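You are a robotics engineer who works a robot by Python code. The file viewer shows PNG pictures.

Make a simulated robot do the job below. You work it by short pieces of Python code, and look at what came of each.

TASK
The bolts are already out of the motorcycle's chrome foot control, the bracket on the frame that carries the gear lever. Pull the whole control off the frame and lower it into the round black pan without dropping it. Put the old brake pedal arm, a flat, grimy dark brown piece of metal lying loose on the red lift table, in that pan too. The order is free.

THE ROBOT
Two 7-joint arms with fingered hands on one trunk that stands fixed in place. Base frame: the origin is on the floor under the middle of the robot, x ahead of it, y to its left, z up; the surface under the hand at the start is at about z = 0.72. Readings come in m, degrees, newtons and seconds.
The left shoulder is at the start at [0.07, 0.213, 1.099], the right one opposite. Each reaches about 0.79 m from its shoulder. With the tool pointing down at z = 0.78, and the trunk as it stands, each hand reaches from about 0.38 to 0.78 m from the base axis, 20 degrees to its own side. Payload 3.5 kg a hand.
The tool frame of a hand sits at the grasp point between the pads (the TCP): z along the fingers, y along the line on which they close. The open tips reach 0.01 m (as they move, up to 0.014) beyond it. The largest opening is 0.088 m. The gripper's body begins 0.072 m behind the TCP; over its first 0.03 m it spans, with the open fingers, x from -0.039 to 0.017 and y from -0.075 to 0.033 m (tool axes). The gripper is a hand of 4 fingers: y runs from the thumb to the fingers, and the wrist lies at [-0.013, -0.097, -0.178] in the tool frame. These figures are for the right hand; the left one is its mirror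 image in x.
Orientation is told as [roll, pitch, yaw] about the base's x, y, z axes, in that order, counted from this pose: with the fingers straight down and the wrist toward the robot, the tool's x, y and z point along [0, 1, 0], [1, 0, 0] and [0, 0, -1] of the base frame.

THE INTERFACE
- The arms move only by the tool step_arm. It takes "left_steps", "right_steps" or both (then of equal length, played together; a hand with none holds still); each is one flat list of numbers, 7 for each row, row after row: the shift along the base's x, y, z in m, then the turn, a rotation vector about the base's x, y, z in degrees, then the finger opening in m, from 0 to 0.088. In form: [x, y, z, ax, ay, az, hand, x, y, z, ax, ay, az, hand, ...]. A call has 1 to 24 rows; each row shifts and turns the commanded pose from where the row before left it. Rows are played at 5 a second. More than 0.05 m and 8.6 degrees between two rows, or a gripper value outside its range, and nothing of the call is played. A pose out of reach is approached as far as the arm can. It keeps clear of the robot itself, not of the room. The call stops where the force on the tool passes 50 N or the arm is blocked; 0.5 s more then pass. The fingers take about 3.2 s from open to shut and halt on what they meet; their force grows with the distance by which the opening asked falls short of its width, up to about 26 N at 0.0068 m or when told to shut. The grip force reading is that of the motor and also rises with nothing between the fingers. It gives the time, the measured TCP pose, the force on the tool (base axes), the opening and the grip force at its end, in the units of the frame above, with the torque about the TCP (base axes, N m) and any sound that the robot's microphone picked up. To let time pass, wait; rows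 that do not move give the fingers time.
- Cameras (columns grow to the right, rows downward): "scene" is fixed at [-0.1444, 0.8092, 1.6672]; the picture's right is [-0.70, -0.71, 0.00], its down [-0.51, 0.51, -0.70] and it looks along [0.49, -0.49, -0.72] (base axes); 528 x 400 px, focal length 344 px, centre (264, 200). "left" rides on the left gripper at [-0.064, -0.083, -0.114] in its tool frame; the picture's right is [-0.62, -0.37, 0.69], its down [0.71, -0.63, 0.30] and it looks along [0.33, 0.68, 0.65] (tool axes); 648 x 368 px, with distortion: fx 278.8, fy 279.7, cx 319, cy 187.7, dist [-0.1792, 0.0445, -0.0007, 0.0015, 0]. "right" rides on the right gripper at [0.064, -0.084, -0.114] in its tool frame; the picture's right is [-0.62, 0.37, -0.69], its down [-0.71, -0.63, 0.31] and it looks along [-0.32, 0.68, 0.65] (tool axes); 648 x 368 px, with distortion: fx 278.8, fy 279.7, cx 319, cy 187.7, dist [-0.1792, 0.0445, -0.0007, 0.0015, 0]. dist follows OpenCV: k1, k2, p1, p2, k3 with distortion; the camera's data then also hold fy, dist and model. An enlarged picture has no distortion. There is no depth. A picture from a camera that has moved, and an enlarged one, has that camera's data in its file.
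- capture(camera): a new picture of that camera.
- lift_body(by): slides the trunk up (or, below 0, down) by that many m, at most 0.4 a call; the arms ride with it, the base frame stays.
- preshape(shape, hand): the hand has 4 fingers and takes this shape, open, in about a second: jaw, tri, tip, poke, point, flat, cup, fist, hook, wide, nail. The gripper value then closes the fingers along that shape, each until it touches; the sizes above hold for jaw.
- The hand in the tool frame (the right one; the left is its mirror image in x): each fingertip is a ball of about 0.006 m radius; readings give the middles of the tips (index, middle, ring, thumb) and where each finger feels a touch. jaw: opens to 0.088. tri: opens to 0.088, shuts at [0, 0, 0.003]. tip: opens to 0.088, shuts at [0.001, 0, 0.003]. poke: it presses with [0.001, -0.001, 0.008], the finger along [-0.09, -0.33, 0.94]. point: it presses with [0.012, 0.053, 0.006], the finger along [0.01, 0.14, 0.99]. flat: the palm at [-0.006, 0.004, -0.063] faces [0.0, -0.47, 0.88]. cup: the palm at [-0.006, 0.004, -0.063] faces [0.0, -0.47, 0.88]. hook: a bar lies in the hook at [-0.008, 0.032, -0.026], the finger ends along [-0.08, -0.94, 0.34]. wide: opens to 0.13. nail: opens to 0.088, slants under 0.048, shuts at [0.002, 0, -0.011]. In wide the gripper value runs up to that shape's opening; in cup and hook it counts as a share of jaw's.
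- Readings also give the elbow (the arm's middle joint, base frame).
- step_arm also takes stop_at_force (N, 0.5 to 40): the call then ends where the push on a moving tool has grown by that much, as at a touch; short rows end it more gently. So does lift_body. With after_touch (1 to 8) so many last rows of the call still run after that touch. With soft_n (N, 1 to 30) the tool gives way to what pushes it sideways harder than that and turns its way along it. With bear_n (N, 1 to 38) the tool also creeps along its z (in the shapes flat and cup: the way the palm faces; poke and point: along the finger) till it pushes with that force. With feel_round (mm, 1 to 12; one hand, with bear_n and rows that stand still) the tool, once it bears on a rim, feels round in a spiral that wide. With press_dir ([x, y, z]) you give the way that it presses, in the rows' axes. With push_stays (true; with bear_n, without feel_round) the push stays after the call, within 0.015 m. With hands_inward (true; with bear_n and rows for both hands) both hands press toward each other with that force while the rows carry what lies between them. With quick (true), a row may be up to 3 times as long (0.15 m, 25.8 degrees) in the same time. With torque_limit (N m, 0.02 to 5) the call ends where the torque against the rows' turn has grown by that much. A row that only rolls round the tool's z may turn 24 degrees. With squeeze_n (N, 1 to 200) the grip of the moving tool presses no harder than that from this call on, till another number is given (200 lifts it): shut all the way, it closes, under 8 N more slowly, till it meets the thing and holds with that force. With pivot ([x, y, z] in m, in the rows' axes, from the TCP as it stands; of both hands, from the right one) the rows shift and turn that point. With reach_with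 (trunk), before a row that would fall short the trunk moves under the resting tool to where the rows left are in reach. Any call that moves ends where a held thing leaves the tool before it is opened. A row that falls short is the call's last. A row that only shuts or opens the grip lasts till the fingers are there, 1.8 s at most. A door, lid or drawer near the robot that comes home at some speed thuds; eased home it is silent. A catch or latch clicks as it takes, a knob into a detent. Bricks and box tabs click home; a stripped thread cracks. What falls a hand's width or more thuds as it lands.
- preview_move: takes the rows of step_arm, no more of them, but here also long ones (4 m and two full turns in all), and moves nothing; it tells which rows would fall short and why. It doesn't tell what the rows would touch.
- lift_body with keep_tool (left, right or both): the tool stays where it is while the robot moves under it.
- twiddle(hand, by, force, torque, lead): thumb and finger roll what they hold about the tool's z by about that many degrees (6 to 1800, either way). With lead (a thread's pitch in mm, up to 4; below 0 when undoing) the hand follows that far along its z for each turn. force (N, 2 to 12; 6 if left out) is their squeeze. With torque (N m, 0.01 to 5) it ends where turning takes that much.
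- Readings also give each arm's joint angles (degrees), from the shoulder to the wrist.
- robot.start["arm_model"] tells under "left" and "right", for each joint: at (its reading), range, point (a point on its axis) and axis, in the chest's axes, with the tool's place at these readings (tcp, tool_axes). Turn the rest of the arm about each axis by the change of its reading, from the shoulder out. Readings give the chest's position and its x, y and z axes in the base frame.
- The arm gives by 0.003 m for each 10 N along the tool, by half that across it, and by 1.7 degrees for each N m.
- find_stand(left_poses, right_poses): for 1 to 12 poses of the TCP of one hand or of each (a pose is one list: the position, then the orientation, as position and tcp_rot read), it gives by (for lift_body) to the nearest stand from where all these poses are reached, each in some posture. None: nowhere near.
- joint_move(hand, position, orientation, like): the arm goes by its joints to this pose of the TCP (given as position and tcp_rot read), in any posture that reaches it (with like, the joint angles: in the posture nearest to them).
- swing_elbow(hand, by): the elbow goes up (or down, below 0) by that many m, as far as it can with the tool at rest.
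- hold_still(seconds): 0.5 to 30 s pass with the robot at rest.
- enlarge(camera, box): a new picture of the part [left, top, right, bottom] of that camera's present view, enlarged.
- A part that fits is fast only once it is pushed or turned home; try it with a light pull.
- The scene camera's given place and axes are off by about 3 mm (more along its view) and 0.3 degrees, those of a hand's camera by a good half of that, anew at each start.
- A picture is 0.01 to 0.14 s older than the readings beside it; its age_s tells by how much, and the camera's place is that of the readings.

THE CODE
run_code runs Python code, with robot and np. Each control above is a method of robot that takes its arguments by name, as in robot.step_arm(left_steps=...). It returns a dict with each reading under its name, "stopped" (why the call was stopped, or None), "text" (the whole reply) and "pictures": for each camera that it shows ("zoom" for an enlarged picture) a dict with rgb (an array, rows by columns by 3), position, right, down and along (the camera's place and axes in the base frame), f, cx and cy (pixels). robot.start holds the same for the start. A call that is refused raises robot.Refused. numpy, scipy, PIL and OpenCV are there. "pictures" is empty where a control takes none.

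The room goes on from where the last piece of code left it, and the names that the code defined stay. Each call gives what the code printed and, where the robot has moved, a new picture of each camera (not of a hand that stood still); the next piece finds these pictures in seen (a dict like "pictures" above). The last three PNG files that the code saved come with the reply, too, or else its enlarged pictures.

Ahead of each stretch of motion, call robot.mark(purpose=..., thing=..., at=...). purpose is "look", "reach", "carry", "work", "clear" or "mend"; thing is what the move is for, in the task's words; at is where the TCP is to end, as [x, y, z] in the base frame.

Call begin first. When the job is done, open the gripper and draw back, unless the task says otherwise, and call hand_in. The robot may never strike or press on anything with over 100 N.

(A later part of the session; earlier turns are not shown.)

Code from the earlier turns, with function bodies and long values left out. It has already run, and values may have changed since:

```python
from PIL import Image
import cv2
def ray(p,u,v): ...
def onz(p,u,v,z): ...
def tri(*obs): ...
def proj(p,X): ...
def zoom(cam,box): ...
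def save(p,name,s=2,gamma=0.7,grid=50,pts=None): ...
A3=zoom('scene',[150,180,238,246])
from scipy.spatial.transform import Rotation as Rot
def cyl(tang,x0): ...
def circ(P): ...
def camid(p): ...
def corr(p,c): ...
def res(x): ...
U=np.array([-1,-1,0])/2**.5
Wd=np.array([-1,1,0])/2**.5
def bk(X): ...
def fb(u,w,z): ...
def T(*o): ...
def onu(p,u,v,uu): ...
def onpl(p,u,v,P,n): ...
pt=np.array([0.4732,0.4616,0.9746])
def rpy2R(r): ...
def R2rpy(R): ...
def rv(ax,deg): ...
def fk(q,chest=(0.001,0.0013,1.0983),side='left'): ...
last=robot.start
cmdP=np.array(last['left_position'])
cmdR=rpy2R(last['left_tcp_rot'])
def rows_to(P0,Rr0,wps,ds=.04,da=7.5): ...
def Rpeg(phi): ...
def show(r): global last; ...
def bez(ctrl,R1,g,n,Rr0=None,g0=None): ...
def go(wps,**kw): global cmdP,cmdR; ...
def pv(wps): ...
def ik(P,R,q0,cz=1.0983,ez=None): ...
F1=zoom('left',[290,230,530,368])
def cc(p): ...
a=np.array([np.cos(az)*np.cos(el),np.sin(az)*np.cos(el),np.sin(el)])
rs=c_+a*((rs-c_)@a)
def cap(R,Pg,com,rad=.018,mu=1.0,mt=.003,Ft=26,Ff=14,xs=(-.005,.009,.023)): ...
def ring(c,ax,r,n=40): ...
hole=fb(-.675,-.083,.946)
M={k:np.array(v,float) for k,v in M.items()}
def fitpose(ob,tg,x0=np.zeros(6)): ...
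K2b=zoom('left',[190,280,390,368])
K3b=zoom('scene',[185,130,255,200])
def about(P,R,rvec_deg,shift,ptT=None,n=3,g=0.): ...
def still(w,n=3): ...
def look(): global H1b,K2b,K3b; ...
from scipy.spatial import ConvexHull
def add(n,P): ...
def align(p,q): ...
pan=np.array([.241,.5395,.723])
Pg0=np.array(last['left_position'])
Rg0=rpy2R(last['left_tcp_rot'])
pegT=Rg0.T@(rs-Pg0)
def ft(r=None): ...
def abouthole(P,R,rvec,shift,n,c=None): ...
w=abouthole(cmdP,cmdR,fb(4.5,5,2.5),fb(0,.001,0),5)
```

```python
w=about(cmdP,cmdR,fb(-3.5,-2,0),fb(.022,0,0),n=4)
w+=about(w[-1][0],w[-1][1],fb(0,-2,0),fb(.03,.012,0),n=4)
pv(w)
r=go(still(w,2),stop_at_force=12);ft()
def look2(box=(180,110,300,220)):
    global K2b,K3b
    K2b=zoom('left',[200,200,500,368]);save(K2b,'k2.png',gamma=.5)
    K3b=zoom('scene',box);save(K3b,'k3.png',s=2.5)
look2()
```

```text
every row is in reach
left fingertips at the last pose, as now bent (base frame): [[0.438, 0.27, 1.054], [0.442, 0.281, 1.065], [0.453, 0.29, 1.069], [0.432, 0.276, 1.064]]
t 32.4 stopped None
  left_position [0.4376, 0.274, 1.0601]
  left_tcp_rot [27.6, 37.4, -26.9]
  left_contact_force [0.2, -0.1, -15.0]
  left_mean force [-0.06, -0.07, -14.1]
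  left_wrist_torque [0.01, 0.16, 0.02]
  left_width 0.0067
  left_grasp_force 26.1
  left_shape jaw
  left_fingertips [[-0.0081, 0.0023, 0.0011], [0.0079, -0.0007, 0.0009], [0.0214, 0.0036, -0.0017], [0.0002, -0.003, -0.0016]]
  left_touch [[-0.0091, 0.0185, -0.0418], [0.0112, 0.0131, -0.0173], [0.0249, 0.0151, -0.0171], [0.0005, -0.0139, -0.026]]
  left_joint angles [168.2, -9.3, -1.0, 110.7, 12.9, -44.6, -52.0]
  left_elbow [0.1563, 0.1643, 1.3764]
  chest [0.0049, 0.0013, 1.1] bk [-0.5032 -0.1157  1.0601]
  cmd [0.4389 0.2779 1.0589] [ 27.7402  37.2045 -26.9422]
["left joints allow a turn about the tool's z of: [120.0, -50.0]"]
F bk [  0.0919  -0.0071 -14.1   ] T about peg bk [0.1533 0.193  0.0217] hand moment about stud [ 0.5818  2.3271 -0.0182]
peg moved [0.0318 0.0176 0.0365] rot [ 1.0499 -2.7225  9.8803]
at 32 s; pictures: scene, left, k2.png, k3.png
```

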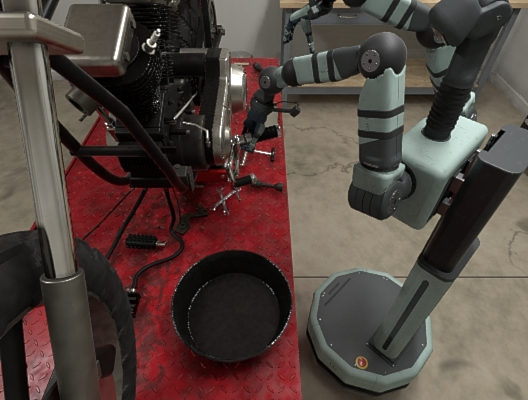

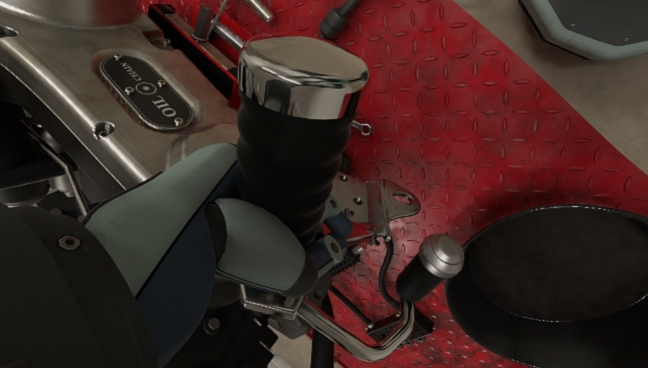

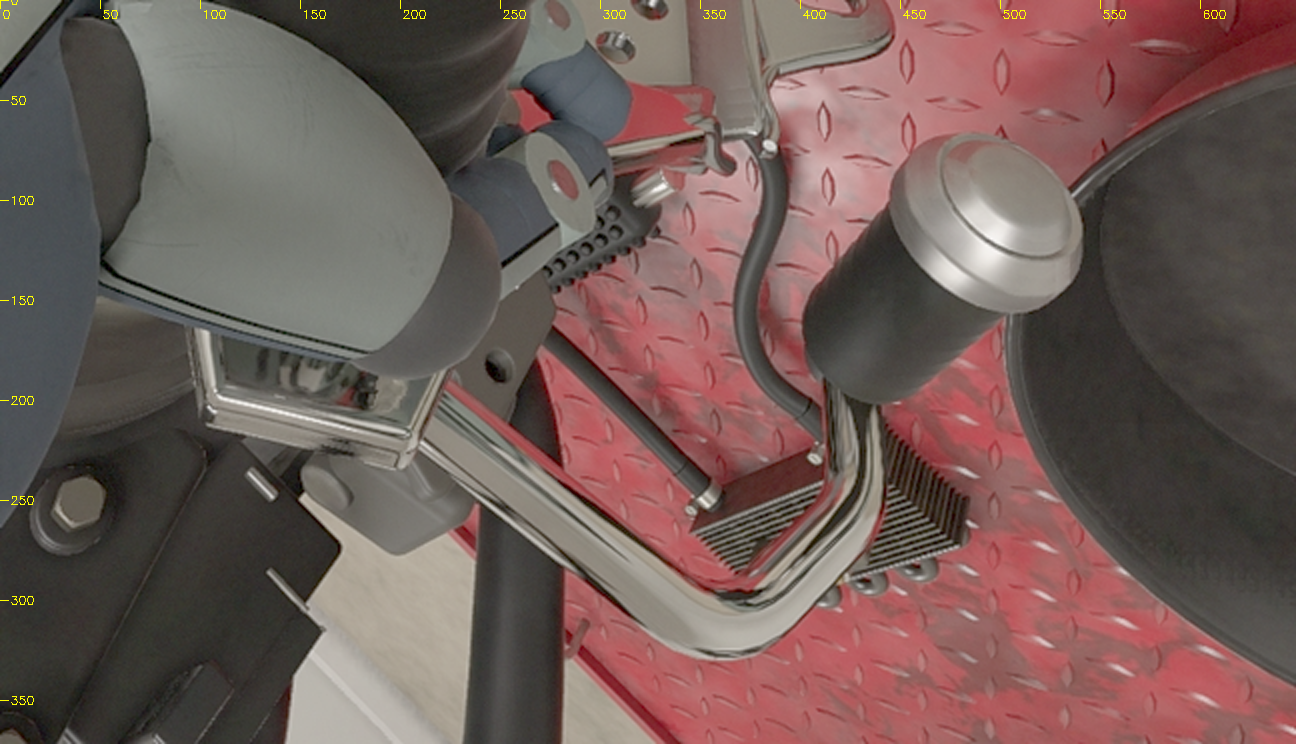

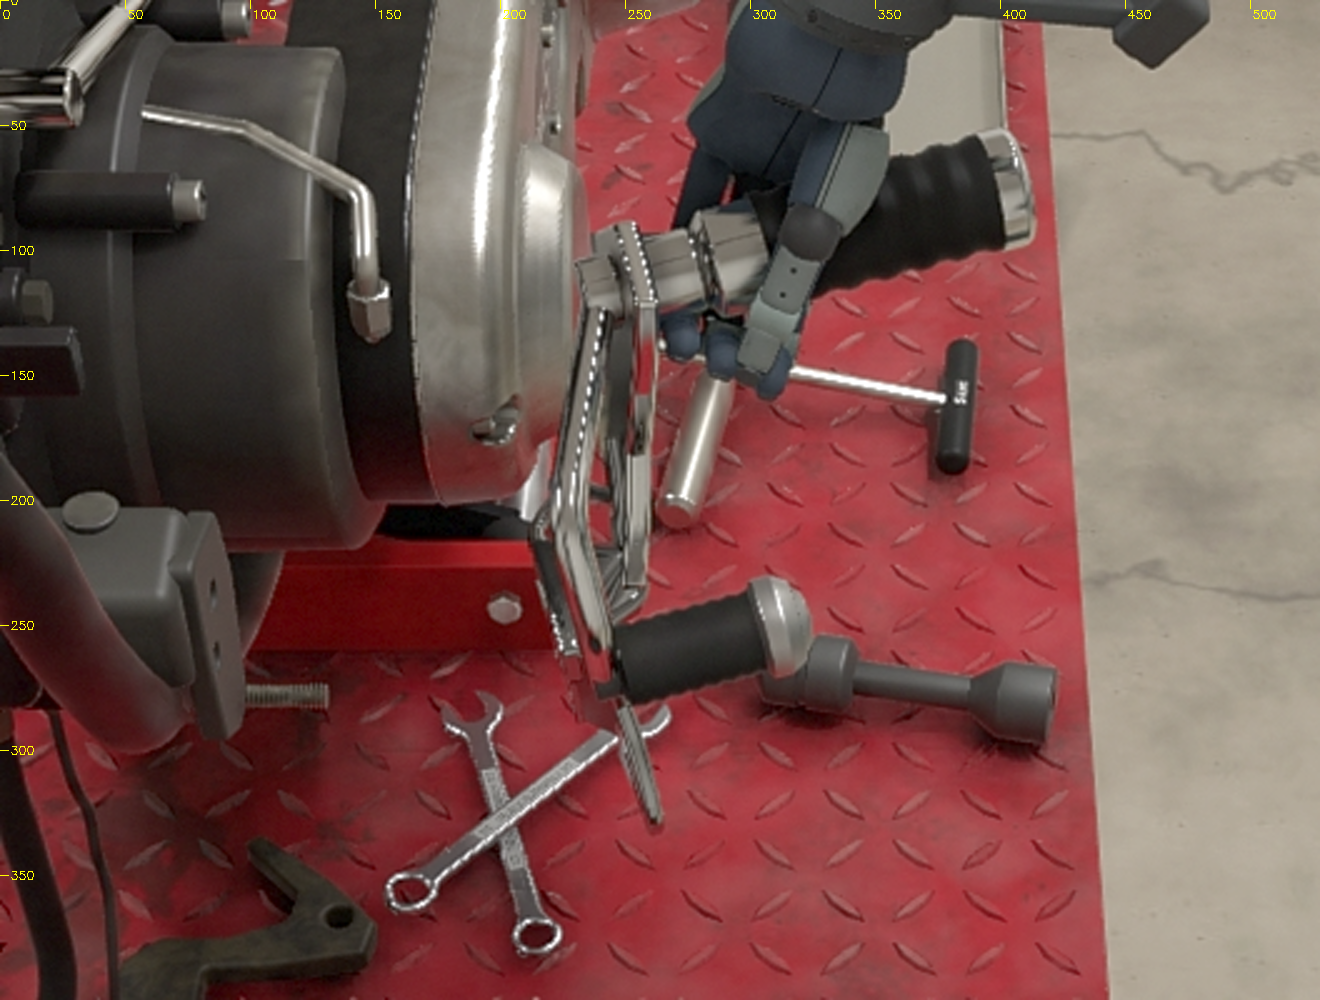

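```python
H1b=zoom('left',[220,20,470,260]);save(H1b,'h1.png',gamma=.55)
N1=zoom('left',[320,160,440,250]);save(N1,'n1.png',gamma=.55)
ob=[('top',K2b,408/2,452/2),('scap',K2b,1003/2,203/2),('bend',K2b,735/2,620/2),('tip',K2b,885/2,28/2),
('tip',K3b,655/2.5,818/2.5),('sbase',K3b,608/2.5,672/2.5),('bend',K3b,568/2.5,510/2.5),('top',K3b,647/2.5,305/2.5),('edge2',K3b,638/2.5,455/2.5),('pend',K3b,1020/2.5,187/2.5),('scap',K3b,795/2.5,622/2.5)]
xx,Wn=fitpose(ob,[(K3b,975/2.5,135/2.5),(K3b,1000/2.5,250/2.5),(K3b,850/2.5,288/2.5)])
for k in Wn: print(k,bk(Wn[k]))
save(cc(K3b),'k3.png',s=2,pts=list(Wn.values()))
Rl=rpy2R(last['left_tcp_rot']);Qn=Rl@Rot.from_rotvec(xx[3:]).as_matrix()@Rg0.T
print('rot from start',bk(np.degrees(Rot.from_matrix(Qn).as_rotvec())),'axis',bk(Qn@a))
```

```text
shift [ 0.0071  0.0005 -0.0071] rot [-36.5769 -31.5411  -5.4201] rms 1.9525827674050378
edge1 [-0.5398 -0.1048  1.0535]
edge2 [-0.543  -0.104   1.0295]
top [-0.5348 -0.0991  1.0935]
loop [-0.5737 -0.1494  0.9804]
lowrear [-0.5528 -0.1113  1.0321]
mcorner [-0.5816 -0.1469  0.9145]
tip [-0.5426 -0.0637  0.8969]
notch [-0.5511 -0.0754  0.9455]
bend [-0.5556 -0.0387  1.0668]
sbase [-0.5488 -0.0295  0.999 ]
scap [-0.4912 -0.0525  1.0087]
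lugtip [-0.548  -0.1392  1.1035]
rs [-0.5019 -0.1401  1.0846]
pend [-0.4187 -0.164   1.0929]
hole [-0.5815 -0.1328  0.9149]
mfront [-0.574  -0.116   0.9009]
rot from start [42.2841 21.0539 20.0196] axis [ 0.9568 -0.2746  0.0957]
at 32 s; pictures: h1.png, n1.png, k3.png
```

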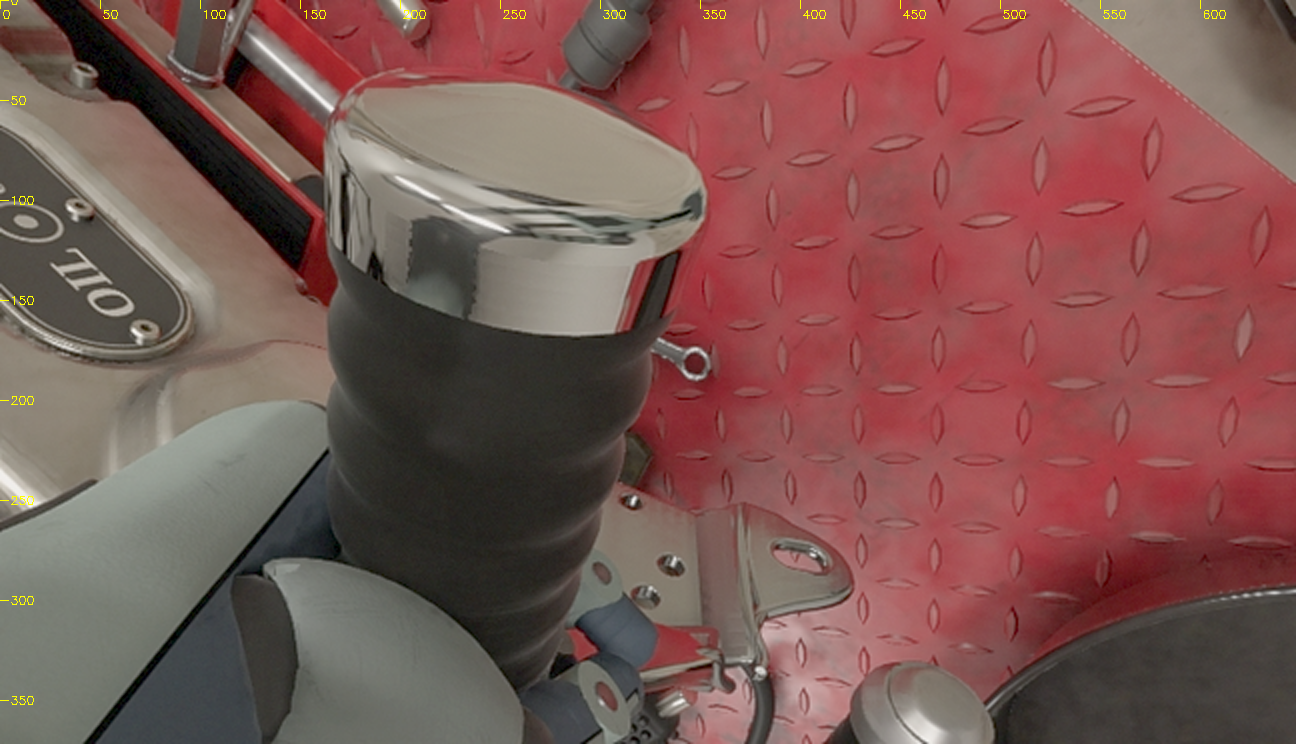

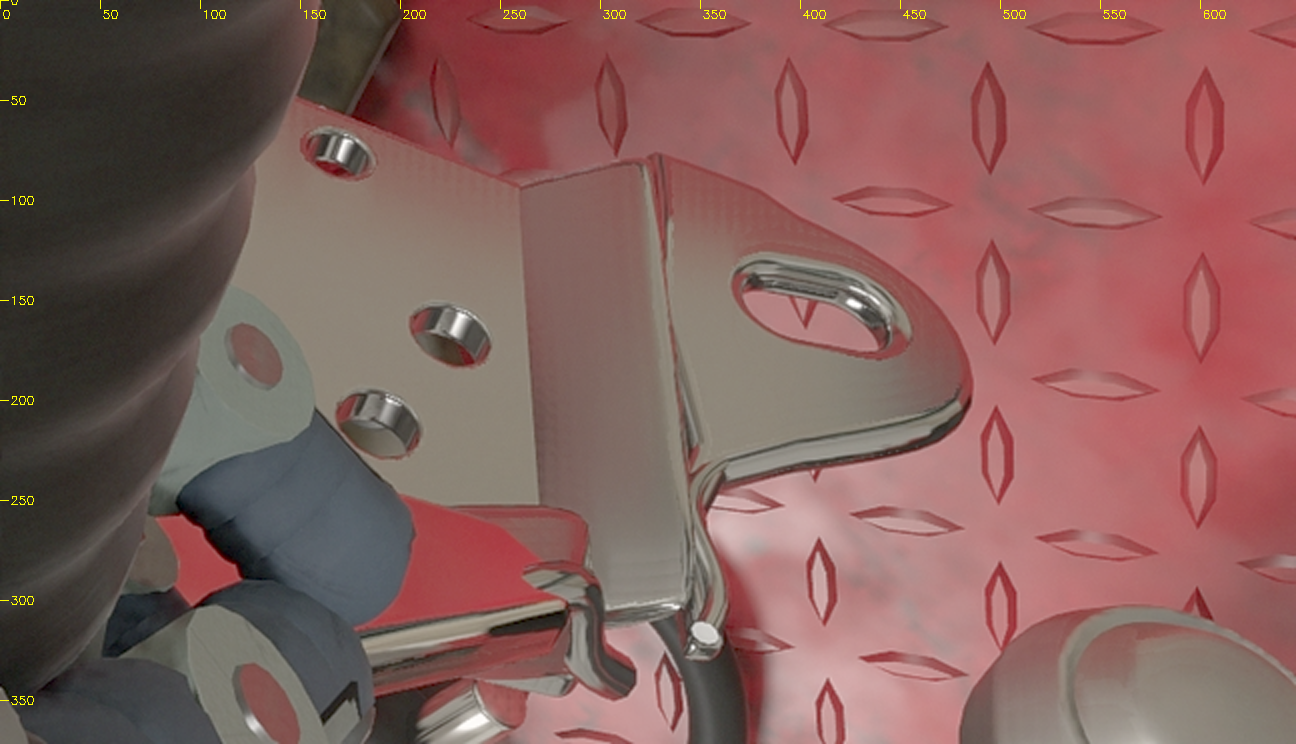

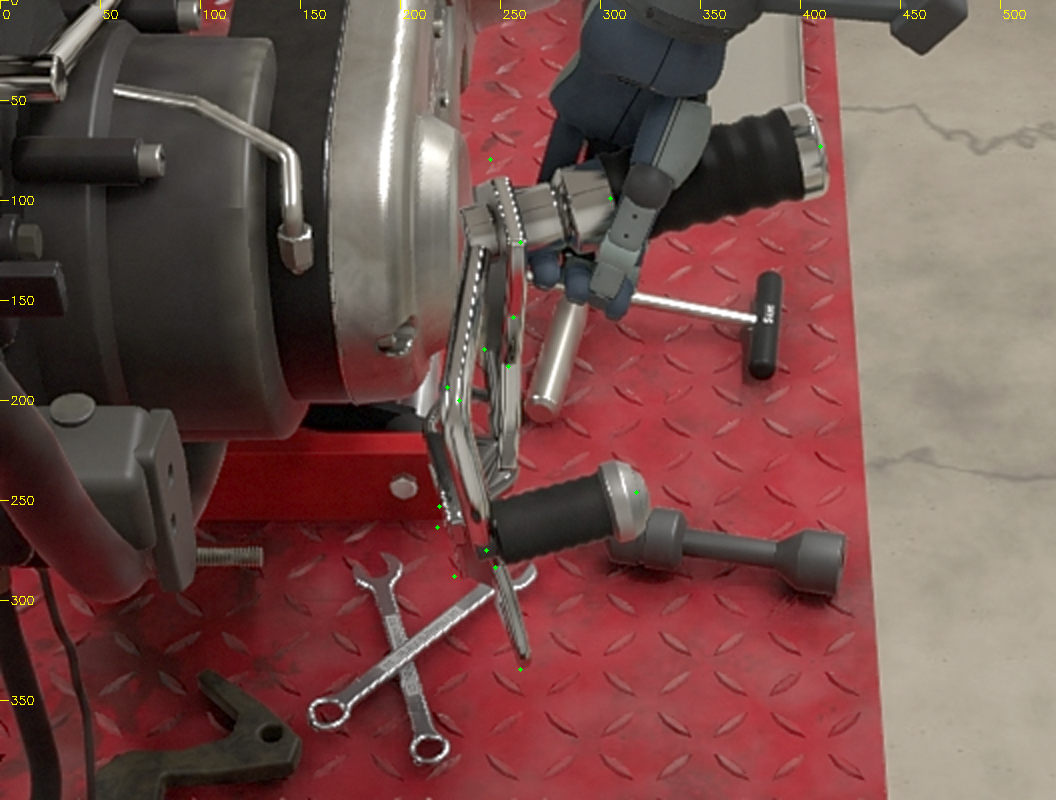

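```python
M['h1']=fb(-.6548,-.086,.9902);M['h2']=fb(-.662,-.0735,.9762);M['mf']=fb(-.674,-.058,.9505);M['hs']=fb(-.6712,-.0843,.9445)
MT={k:Rg0.T@(v-Pg0) for k,v in M.items()}
ob2=[o for o in ob if o[0]!='tip']+[('h1',N1,378/2,424/2),('h2',N1,450/2,335/2),('hs',N1,338/2,152/2),('mf',N1,518/2,186/2),('pend',H1b,525/2,150/2)]
xx,Wn=fitpose(ob2,[(K3b,975/2.5,135/2.5),(K3b,1000/2.5,250/2.5),(K3b,850/2.5,288/2.5),(H1b,328/2,330/2),(H1b,328/2,500/2),(H1b,652/2,370/2),(H1b,580/2,590/2)],x0=xx)
Qn=Rl@Rot.from_rotvec(xx[3:]).as_matrix()@Rg0.T;tn=Wn['rs']-Qn@rs
back=lambda X: Qn.T@(X-tn)
tipn=T((N1,968/2,400/2),(K3b,655/2.5,822/2.5));print('tip',tipn,bk(back(tipn[0])),bk(pt),(back(tipn[0])-rs)@a)
outl=[back(onpl(N1,u/2,v/2,Wn['notch']+.002*Qn@a,Qn@a)) for u,v in [(658,153),(760,190),(880,255),(950,330),(972,395)]]
for o_ in outl: print(bk(o_))
# centre of mass
A_=np.array([U,Wd,Qn.T@U,Qn.T@Wd]);b_=np.array([-.570,-.114,-.511-tn@U,-.124-tn@Wd]);com=np.linalg.lstsq(A_,b_,rcond=None)[0];print('com',bk(com),A_@com-b_)
HP=[];HN=[]
add('mcorner',[M['mcorner'],M['mcorner']-.005*a]);add('mfront',[M['mf']]);add('tip',outl)
add('pend',ring(rs+.085*a,a,.018,24));add('scap',ring(M['scap']-.005*a,a,.015,12));add('bend',M['bend']+np.array([0,0,.005]));add('loop',M['loop']);add('sbase',M['sbase']-.004*a)
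add('mtop',[fb(-.649,-.07,1.024),fb(-.659,-.109,.979)]);add('boss',ring(rs-.062*a,a,.015,12));add('top',M['top'])
HP=np.array(HP);h=ConvexHull(HP)
for s_,eq in zip(h.simplices,h.equations):
    d=-(eq[:3]@com+eq[3]);p=com+eq[:3]*d;A_=HP[s_]
    lam=np.linalg.lstsq(np.r_[A_.T,np.ones((1,3))],np.r_[p,1],rcond=None)[0]
    ar=np.linalg.norm(np.cross(A_[1]-A_[0],A_[2]-A_[0]))
    mg=[lam[i]*ar/np.linalg.norm(A_[(i+1)%3]-A_[(i+2)%3]) for i in range(3)]
    if min(mg)>-.02 and 'pend' in [HN[i] for i in s_] and eq[2]<0: print([HN[i] for i in s_],s_,'down',bk(eq[:3]),'h',round(d,4),'margins',np.round(mg,3))
print(bk(Qn@a),[bk(Qn@p+tn) for p in HP[:8]])
```

```text
shift [ 0.007  -0.0001 -0.0069] rot [-37.9003 -32.8641  -3.3088] rms 1.3896285350724658
tip (array([0.4232, 0.3395, 0.9079]), array([-0.5393, -0.0592,  0.9079]), [0.0011, 0.0011]) [-0.6562 -0.0097  0.9906] [-0.661  -0.0082  0.9746] -0.07878137875347756
[-0.6614 -0.0413  0.9507]
[-0.6618 -0.0279  0.9567]
[-0.6606 -0.0136  0.9676]
[-0.6573 -0.0081  0.9801]
[-0.6536 -0.0093  0.9905]
com [-0.5684 -0.1127  1.0153] [ 0.0016  0.0013 -0.0019 -0.0006]
['scap', 'pend', 'tip'] [32  9  6] down [ 0.4958  0.8027 -0.3314] h 0.0516 margins [0.002 0.074 0.039]
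['mcorner', 'tip', 'pend'] [ 0  3 13] down [ 0.3027  0.2016 -0.9315] h 0.0465 margins [0.013 0.012 0.122]
['tip', 'pend', 'tip'] [5 9 6] down [ 0.4828  0.7471 -0.4569] h 0.0514 margins [0.005 0.132 0.001]
['pend', 'tip', 'pend'] [12  3 13] down [ 0.3567  0.3536 -0.8647] h 0.048 margins [-0.005  0.101  0.007]
['boss', 'loop', 'pend'] [54 45 18] down [-0.04   -0.8614 -0.5063] h 0.0362 margins [0.011 0.055 0.046]
['pend', 'tip', 'pend'] [10  5  9] down [ 0.4805  0.7333 -0.4811] h 0.0514 margins [0.001 0.101 0.002]
['pend', 'tip', 'pend'] [10  5 11] down [ 0.4536  0.633  -0.6273] h 0.0509 margins [-0.005  0.102  0.007]
['tip', 'pend', 'tip'] [ 4 12  3] down [ 0.3673  0.3889 -0.8449] h 0.0483 margins [-0.005  0.118  0.011]
['tip', 'pend', 'pend'] [ 4 12 11] down [ 0.4095  0.51   -0.7565] h 0.0494 margins [ 0.102  0.006 -0.004]
['tip', 'tip', 'pend'] [ 4  5 11] down [ 0.4156  0.5305 -0.7388] h 0.0496 margins [ 0.012 -0.005  0.127]
['pend', 'mcorner', 'pend'] [14  0 13] down [ 0.2972  0.1591 -0.9415] h 0.047 margins [-0.01   0.099  0.013]
['pend', 'pend', 'mcorner'] [14 15  0] down [ 0.2551 -0.0662 -0.9647] h 0.0487 margins [ 0.004 -0.002  0.096]
['pend', 'loop', 'pend'] [17 45 18] down [-0.0211 -0.8095 -0.5868] h 0.0371 margins [-0.007  0.106  0.009]
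['pend', 'loop', 'mcorner'] [17 45  0] down [-0.0043 -0.7505 -0.6608] h 0.0377 margins [ 0.047  0.029 -0.005]
['pend', 'pend', 'mcorner'] [16 15  0] down [ 0.1852 -0.3204 -0.929 ] h 0.048 margins [ 0.009 -0.007  0.096]
['pend', 'pend', 'mcorner'] [16 17  0] down [ 0.0826 -0.5862 -0.8059] h 0.0435 margins [-0.02   0.021  0.1  ]
['pend', 'pend', 'pend'] [16 14 15] down [ 0.9328  0.1678 -0.319 ] h 0.1071 margins [-0.01   0.004  0.004]
[ 0.961  -0.2438  0.1303] [array([-0.576 , -0.1527,  0.9127]), array([-0.5808, -0.1515,  0.9121]), array([-0.5658, -0.1184,  0.9015]), array([-0.5478, -0.1087,  0.8977]), array([-0.5437, -0.0951,  0.8936]), array([-0.5392, -0.0777,  0.8929]), array([-0.537 , -0.0654,  0.8994]), array([-0.5367, -0.0593,  0.9088])]
at 32 s; pictures: none, as the robot has not moved
```

```python
from scipy.optimize import minimize
dn=fb(.3027,.2016,-.9315);dn/=np.linalg.norm(dn)
Pl=np.array(last['left_position']);Rl=rpy2R(last['left_tcp_rot'])
gT=np.array([.002,0.0,-.033]);gB=back(Pl+Rl@gT);print('grip on peg n',(gB-rs)@a)
Qarc=align(Qn@dn,np.array([0,0,-1.]));print('arc',bk(np.degrees(Rot.from_matrix(Qarc).as_rotvec())))
def wallr(z): return .132+(z-.723)*(.158-.132)/.077
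def layout(Qf):
    H_=(HP-gB)@Qf.T;z=pan[2]-H_[:,2].min();H_=H_+[0,0,z]
    f=lambda c: np.max(np.linalg.norm(H_[:,:2]+c-pan[:2],axis=1)-wallr(H_[:,2]))
    s=minimize(f,pan[:2],method='Nelder-Mead');return np.r_[s.x,z],-s.fun
def Rhand(ax,phi,less):
    az_=np.arctan2(ax[1],ax[0]);el_=np.arcsin(ax[2])+np.radians(less)
    x=-np.array([np.cos(az_)*np.cos(el_),np.sin(az_)*np.cos(el_),np.sin(el_)]);z=np.array([0,0,-1.]);z=z-(z@x)*x;z/=np.linalg.norm(z)
    return np.c_[x,np.cross(z,x),z]@rv([1,0,0],phi)
print('now: hand -x az/el',np.degrees(np.arctan2(-Rl[1,0],-Rl[0,0])),np.degrees(np.arcsin(-Rl[2,0])),'phi',np.degrees(np.arctan2(-Rl[2,1],-Rl[2,2])),'peg az',np.degrees(np.arctan2((Qn@a)[1],(Qn@a)[0])))
plans={}
for yaw in (20,35,50,65):
    Y=rv([0,0,1],yaw);Qf=Y@Qarc@Qn;gF,clr=layout(Qf)
    c=gF+Qf@(HP[3]-gB);gD=c-Y@Qn@(HP[3]-gB);RD=Y@cmdR;PD=gD-RD@gT
    RF=Rhand(Qf@a,42,-3);PF=gF-RF@gT
    cam=PF+RF@[-.064,-.083,-.114];wr=PF+RF@[.013,-.097,-.178]
    print(yaw,'clear',round(clr,4),'contact',c,'PD',PD,'PF',PF,R2rpy(RF),'peg az',np.degrees(np.arctan2((Qf@a)[1],(Qf@a)[0])).round(),'cam',np.linalg.norm(cam[:2]-pan[:2]).round(3),cam[2].round(3),'wrist',wr)
    w=bez([cmdP,(cmdP+PD)/2+[0,0,.07],PD+[0,0,.12],PD],RD,0.,12)+[(PF,RF,0.,6)]
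    print(robot.preview_move(left_steps=rows_to(cmdP,cmdR,w))['text'].split('\n')[0])
    plans[yaw]=(Qf,gF,c,gD,RD,PD,RF,PF)
```

```text
grip on peg n 0.004815423369375142
arc [-37.9456 -38.2741   0.    ]
now: hand -x az/el -134.51612228685116 -21.595353148009842 phi 40.78544849736106 peg az -120.76583933235996
20 clear 0.0053 contact [0.2241 0.6576 0.723 ] PD [0.2118 0.6143 0.8854] PF [0.2554 0.5001 0.767 ] [49.3029 30.4179 10.6351] peg az -110.0 cam 0.177 0.831 wrist [0.2592 0.3721 0.9247]
every row is in reach
35 clear 0.0053 contact [0.1941 0.6492 0.723 ] PD [0.1934 0.6042 0.8854] PF [0.2651 0.5051 0.767 ] [49.3029 30.4179 25.6351] peg az -95.0 cam 0.177 0.831 wrist [0.3019 0.3825 0.9247]
every row is in reach
50 clear 0.0053 contact [0.1674 0.6334 0.723 ] PD [0.1783 0.5897 0.8854] PF [0.2732 0.5126 0.767 ] [49.3029 30.4179 40.6351] peg az -80.0 cam 0.177 0.831 wrist [0.3405 0.4037 0.9247]
every row is in reach
65 clear 0.0053 contact [0.1455 0.611  0.723 ] PD [0.1674 0.5717 0.8854] PF [0.279  0.5217 0.767 ] [49.3029 30.4179 55.6351] peg az -65.0 cam 0.177 0.831 wrist [0.3722 0.4339 0.9247]
every row is in reach
at 32 s; pictures: scene
```

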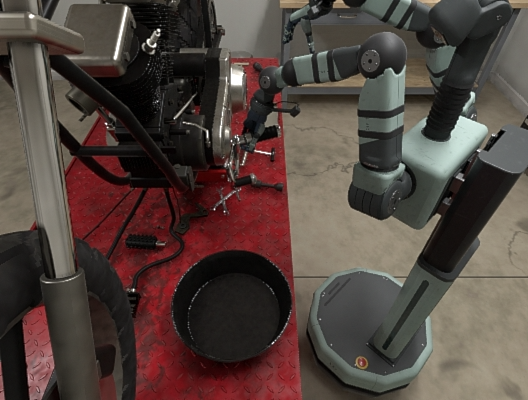

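```python
pa=[(537,277),(555,268),(640,322),(700,378),(690,428),(482,440),(468,495),(475,570),(395,648),(303,612),(345,520),(372,440),(415,405),(505,402),(597,378),(603,345)]
PA=np.array([onz(cc(A3),u/2,v/2,.727) for u,v in pa])
pf=[(690,168),(800,170),(833,207),(765,328),(812,380),(885,425),(925,532),(848,540),(708,372),(705,330),(740,275),(745,230),(718,203)]
PF1=np.array([onz(cc(F1),u/2,v/2,.727) for u,v in pf])
print(PA[:,:2].T);print(PF1[:,:2].T)
m=cv2.moments((PA[:,:2]*1000).astype(np.float32));pcom=np.array([m['m10']/m['m00'],m['m01']/m['m00']])/1000;print(pcom,m['m00'])
import PIL.ImageDraw as ID
im=Image.new('RGB',(1200,900),'white');d=ID.Draw(im)
def px(p): return (600+(p[0]-.40)*1700,450-(p[1]-.50)*1700)
d.polygon([px(p) for p in PA],outline='brown');d.line([px(p) for p in PF1],fill='blue');d.ellipse([px(pcom+[-.002,.002]),px(pcom+[.002,-.002])],fill='red')
for r_ in (.132,.162): d.ellipse([px(pan[:2]+[-r_,r_]),px(pan[:2]+[r_,-r_])],outline='black')
Qf,gF=plans[20][:2]
for p,n in zip(HP,HN):
    q=gF+Qf@(p-gB);d.ellipse([px(q[:2]+[-.001,.001]),px(q[:2]+[.001,-.001])],fill='green')
for n,p in M.items():
    q=gF+Qf@(p-gB);d.text(px(q),'%s %.0f'%(n,(q[2]-.723)*1000),fill='black')
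for p in ([0.6017,0.3261],[0.5521,0.301],[0.6158,0.1919],[0.6668,0.2384]): d.ellipse([px(np.array(p)+[-.011,.011]),px(np.array(p)+[.011,-.011])],outline='gray')
d.line([px(fb(-.68,-.3,0)),px(fb(-.68,.1,0))],fill='gray');d.line([px(fb(-.68,-.083,0)),px(fb(-.65,-.083,0))],fill='black',width=5)
im.save('top.png')
```

```text
[[0.6698 0.669  0.6318 0.6002 0.5862 0.6267 0.6119 0.5869 0.5795 0.6093 0.6297 0.6501 0.6526 0.6343 0.6224 0.6321]
 [0.3556 0.3492 0.3447 0.3463 0.3613 0.4089 0.425  0.4409 0.4748 0.4859 0.4567 0.4324 0.4148 0.3946 0.3686 0.3589]]
[[0.6456 0.5988 0.5894 0.6285 0.6139 0.5895 0.5842 0.6144 0.6586 0.6556 0.6341 0.6274 0.6365]
 [0.3461 0.3458 0.3596 0.4095 0.4275 0.44   0.4769 0.4873 0.4312 0.4137 0.3891 0.3706 0.3602]]
[0.618  0.4138] 5262.0246812701225
at 32 s; pictures: top.png
```

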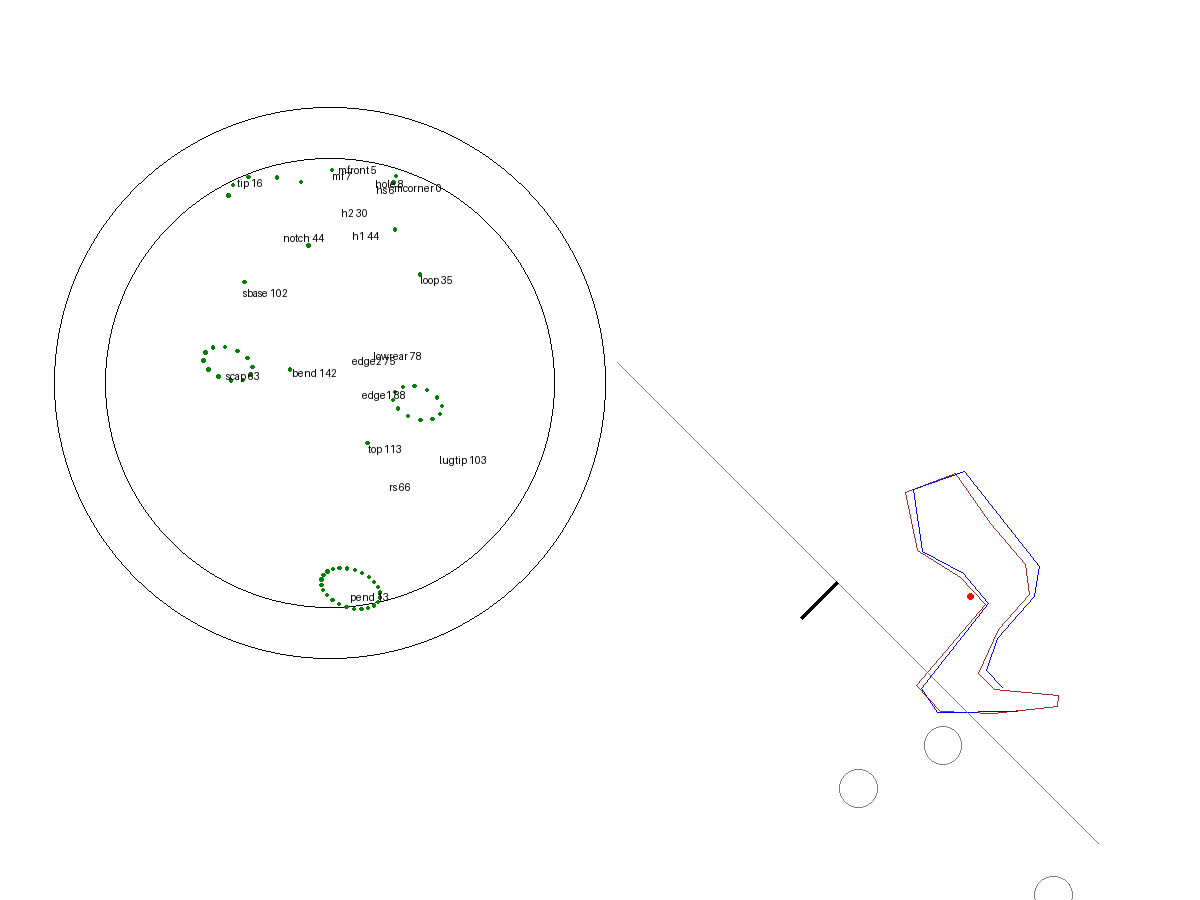

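```python
Qf,gF,c,gD,RD,PD,RF,PF=plans[35]
inw=np.r_[pan[:2]-c[:2],0];inw/=np.linalg.norm(inw)
PH=PD+inw*.010+[0,0,.022]
w=bez([cmdP,cmdP+fb(.02,.15,0.0),PH+inw*.06+[0,0,.13],PH],RD,0.,20)
HT=(HP@Qn.T+tn-Pl)@Rl
for P,R_,g,n in w:
    X=P+HT@R_.T;rr=np.linalg.norm(X[:,:2]-pan[:2],axis=1)
    print(bk(P),'minz',X[:,2].min().round(3),'rim dist',np.hypot(rr-.162,X[:,2]-.80).min().round(3),'min u',(X@U).min().round(3))
t=robot.preview_move(left_steps=rows_to(cmdP,cmdR,w))['text'];print(t)
if t.startswith('every'):
    robot.mark(purpose='carry',thing='chrome foot control',at=[float(v) for v in PF])
    r=go(w);ft()
    look2((160,200,320,370));H1b=zoom('left',[220,20,470,260]);save(H1b,'h1.png',gamma=.55)
```

```text
[-0.5053 -0.1009  1.0588] minz 0.892 rim dist 0.14 min u -0.584
[-0.5039 -0.0847  1.0586] minz 0.891 rim dist 0.128 min u -0.583
[-0.5028 -0.0654  1.0581] minz 0.891 rim dist 0.116 min u -0.583
[-0.5023 -0.0434  1.0571] minz 0.89 rim dist 0.104 min u -0.583
[-0.5026 -0.0191  1.0555] minz 0.888 rim dist 0.092 min u -0.585
[-0.5038  0.0071  1.0531] minz 0.886 rim dist 0.086 min u -0.587
[-0.506   0.0346  1.0497] minz 0.883 rim dist 0.084 min u -0.59
[-0.5091  0.0628  1.0451] minz 0.878 rim dist 0.088 min u -0.593
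[-0.5131  0.0912  1.0392] minz 0.872 rim dist 0.094 min u -0.598
[-0.5177  0.119   1.0319] minz 0.865 rim dist 0.096 min u -0.603
[-0.5228  0.1458  1.023 ] minz 0.856 rim dist 0.102 min u -0.608
[-0.5282  0.1709  1.0126] minz 0.845 rim dist 0.107 min u -0.614
[-0.5337  0.1939  1.0008] minz 0.834 rim dist 0.106 min u -0.62
[-0.539   0.2144  0.9878] minz 0.821 rim dist 0.097 min u -0.625
[-0.5439  0.2322  0.9739] minz 0.807 rim dist 0.079 min u -0.63
[-0.5485  0.2472  0.9594] minz 0.792 rim dist 0.061 min u -0.634
[-0.5524  0.2594  0.945 ] minz 0.778 rim dist 0.049 min u -0.638
[-0.5557  0.2689  0.931 ] minz 0.764 rim dist 0.044 min u -0.641
[-0.5583  0.2761  0.9183] minz 0.751 rim dist 0.036 min u -0.643
[-0.5603  0.2812  0.9074] minz 0.74 rim dist 0.025 min u -0.645
left hand would fall short: row 7, 8, 9, 10, 11, 12, 13, 14, 15, 17 (row 7: joint 1, 5 at its end (1 is at the shoulder); short by 0.016 m and 1.0 degrees; another posture of the arm reaches the last pose; with reach_with the robot looks for a place from which the rows are in reach)
left fingertips at the last pose, as now bent (base frame): [[0.196, 0.586, 0.903], [0.196, 0.6, 0.912], [0.204, 0.612, 0.915], [0.195, 0.591, 0.911]]
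at 32 s; pictures: scene
```

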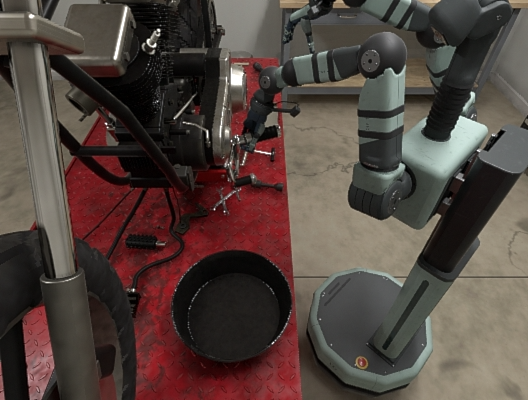

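```python
def carry(yaw,dz,du,pw):
    Qf,gF,c,gD,RD,PD,RF,PF=plans[yaw]
    inw=np.r_[pan[:2]-c[:2],0];inw/=np.linalg.norm(inw);PH=PD+inw*.010+[0,0,.025]
    w=bez([cmdP,cmdP+fb(du,.13,dz),PH+inw*.06+[0,0,.10],PH],RD,0.,20)
    out=[]
    for i,(P,_,g,n) in enumerate(w):
        t=min(1,(i+1)/20/pw);t=.5*t+.5*(3*t*t-2*t**3);out.append((P,rv([0,0,1],yaw*t)@cmdR,g,n))
    md=1;mu=0
    for P,R_,g,n in out:
        X=P+HT@R_.T;rr=np.linalg.norm(X[:,:2]-pan[:2],axis=1);md=min(md,np.hypot(rr-.162,X[:,2]-.80).min());mu=min(mu,(X@U).min())
    return out,md,mu
for yaw in (35,50):
  for dz,du,pw in [(-.04,0,1),(-.04,0,.75),(-.06,-.02,.75),(-.06,-.04,.6)]:
    w,md,mu=carry(yaw,dz,du,pw)
    print(yaw,dz,du,pw,round(md,3),round(mu,3),robot.preview_move(left_steps=rows_to(cmdP,cmdR,w))['text'].split('\n')[0][:150])
```

```text
35 -0.04 0 1 0.027 -0.645 every row is in reach
35 -0.04 0 0.75 0.027 -0.645 every row is in reach
35 -0.06 -0.02 0.75 0.027 -0.645 every row is in reach
35 -0.06 -0.04 0.6 0.027 -0.645 every row is in reach
50 -0.04 0 1 0.027 -0.62 every row is in reach
50 -0.04 0 0.75 0.027 -0.62 every row is in reach
50 -0.06 -0.02 0.75 0.027 -0.62 every row is in reach
50 -0.06 -0.04 0.6 0.027 -0.62 every row is in reach
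at 32 s; pictures: scene
```

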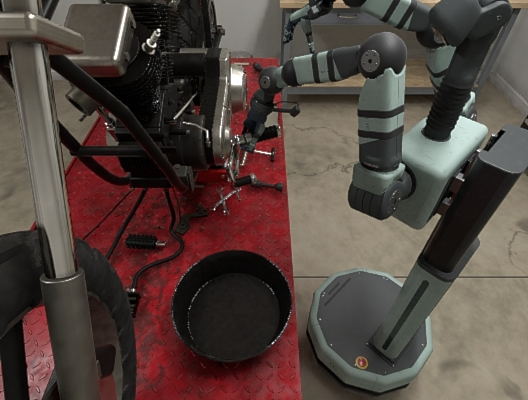

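```python
w,md,mu=carry(35,-.04,0,.8)
Qf,gF,c,gD,RD,PD,RF,PF=plans[35]
t=robot.preview_move(left_steps=rows_to(cmdP,cmdR,w))['text'];print(t)
if t.startswith('every'):
    robot.mark(purpose='carry',thing='chrome foot control',at=[float(v) for v in PF])
    r=go(w);ft()
    look2((150,220,300,380));H1b=zoom('left',[220,20,470,260])
    def predict(x):
        Pl=np.array(last['left_position']);Rl=rpy2R(last['left_tcp_rot'])
        Q=Rl@Rot.from_rotvec(x[3:]).as_matrix()@Rg0.T;t=Pl+Rl@(pegT+x[:3])-Q@rs
        return Q,t
    Q_,t_=predict(xx);PTS=np.array([M[k] for k in ('h1','h2','hs','mf','top','scap','sbase','pend','bend','mcorner')]+outl)
    save(cc(H1b),'h1.png',gamma=.55,pts=list(PTS@Q_.T+t_)+ring(pan,np.array([0,0,1.]),.132,120))
    save(cc(K3b),'k3.png',s=2.5,pts=PTS@Q_.T+t_)
```

```text
every row is in reach
left fingertips at the last pose, as now bent (base frame): [[0.196, 0.586, 0.906], [0.196, 0.6, 0.915], [0.203, 0.612, 0.918], [0.194, 0.591, 0.914]]
t 37.5 stopped None
  left_position [0.1954, 0.5935, 0.9099]
  left_tcp_rot [27.5, 36.9, 7.8]
  left_contact_force [0.4, -0.2, -15.2]
  left_wrist_torque [-0.11, 0.13, 0.01]
  left_width 0.0075
  left_grasp_force 26.0
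  left_shape jaw
  left_fingertips [[-0.0052, 0.0035, 0.0014], [0.0087, -0.0001, -0.0005], [0.0231, 0.0045, -0.0007], [0.0008, -0.003, -0.0023]]
  left_touch [[-0.0079, 0.0175, -0.0402], None, [0.027, 0.0158, -0.0168], [0.0015, -0.0128, -0.0248]]
  left_joint angles [150.0, 18.6, -66.6, 120.1, -11.0, -10.0, -67.6]
  left_elbow [0.2174, 0.3326, 1.3287]
  chest [0.0043, 0.0041, 1.0983] bk [-0.5578  0.2815  0.9099]
  cmd [0.1973 0.595  0.9104] [27.7402 37.2045  8.0578]
["left joints allow a turn about the tool's z of: [170.0, -270.0]"]
F bk [ -0.1414  -0.4243 -15.2   ] T about peg bk [0.2861 0.0764 0.0098] hand moment about stud [-5.5416  1.6163 -0.0082]
peg moved [-0.0349  0.4149 -0.1135] rot [ 0.6766 -3.173  44.6429]
at 38 s; pictures: scene, left, k2.png, h1.png, k3.png
```

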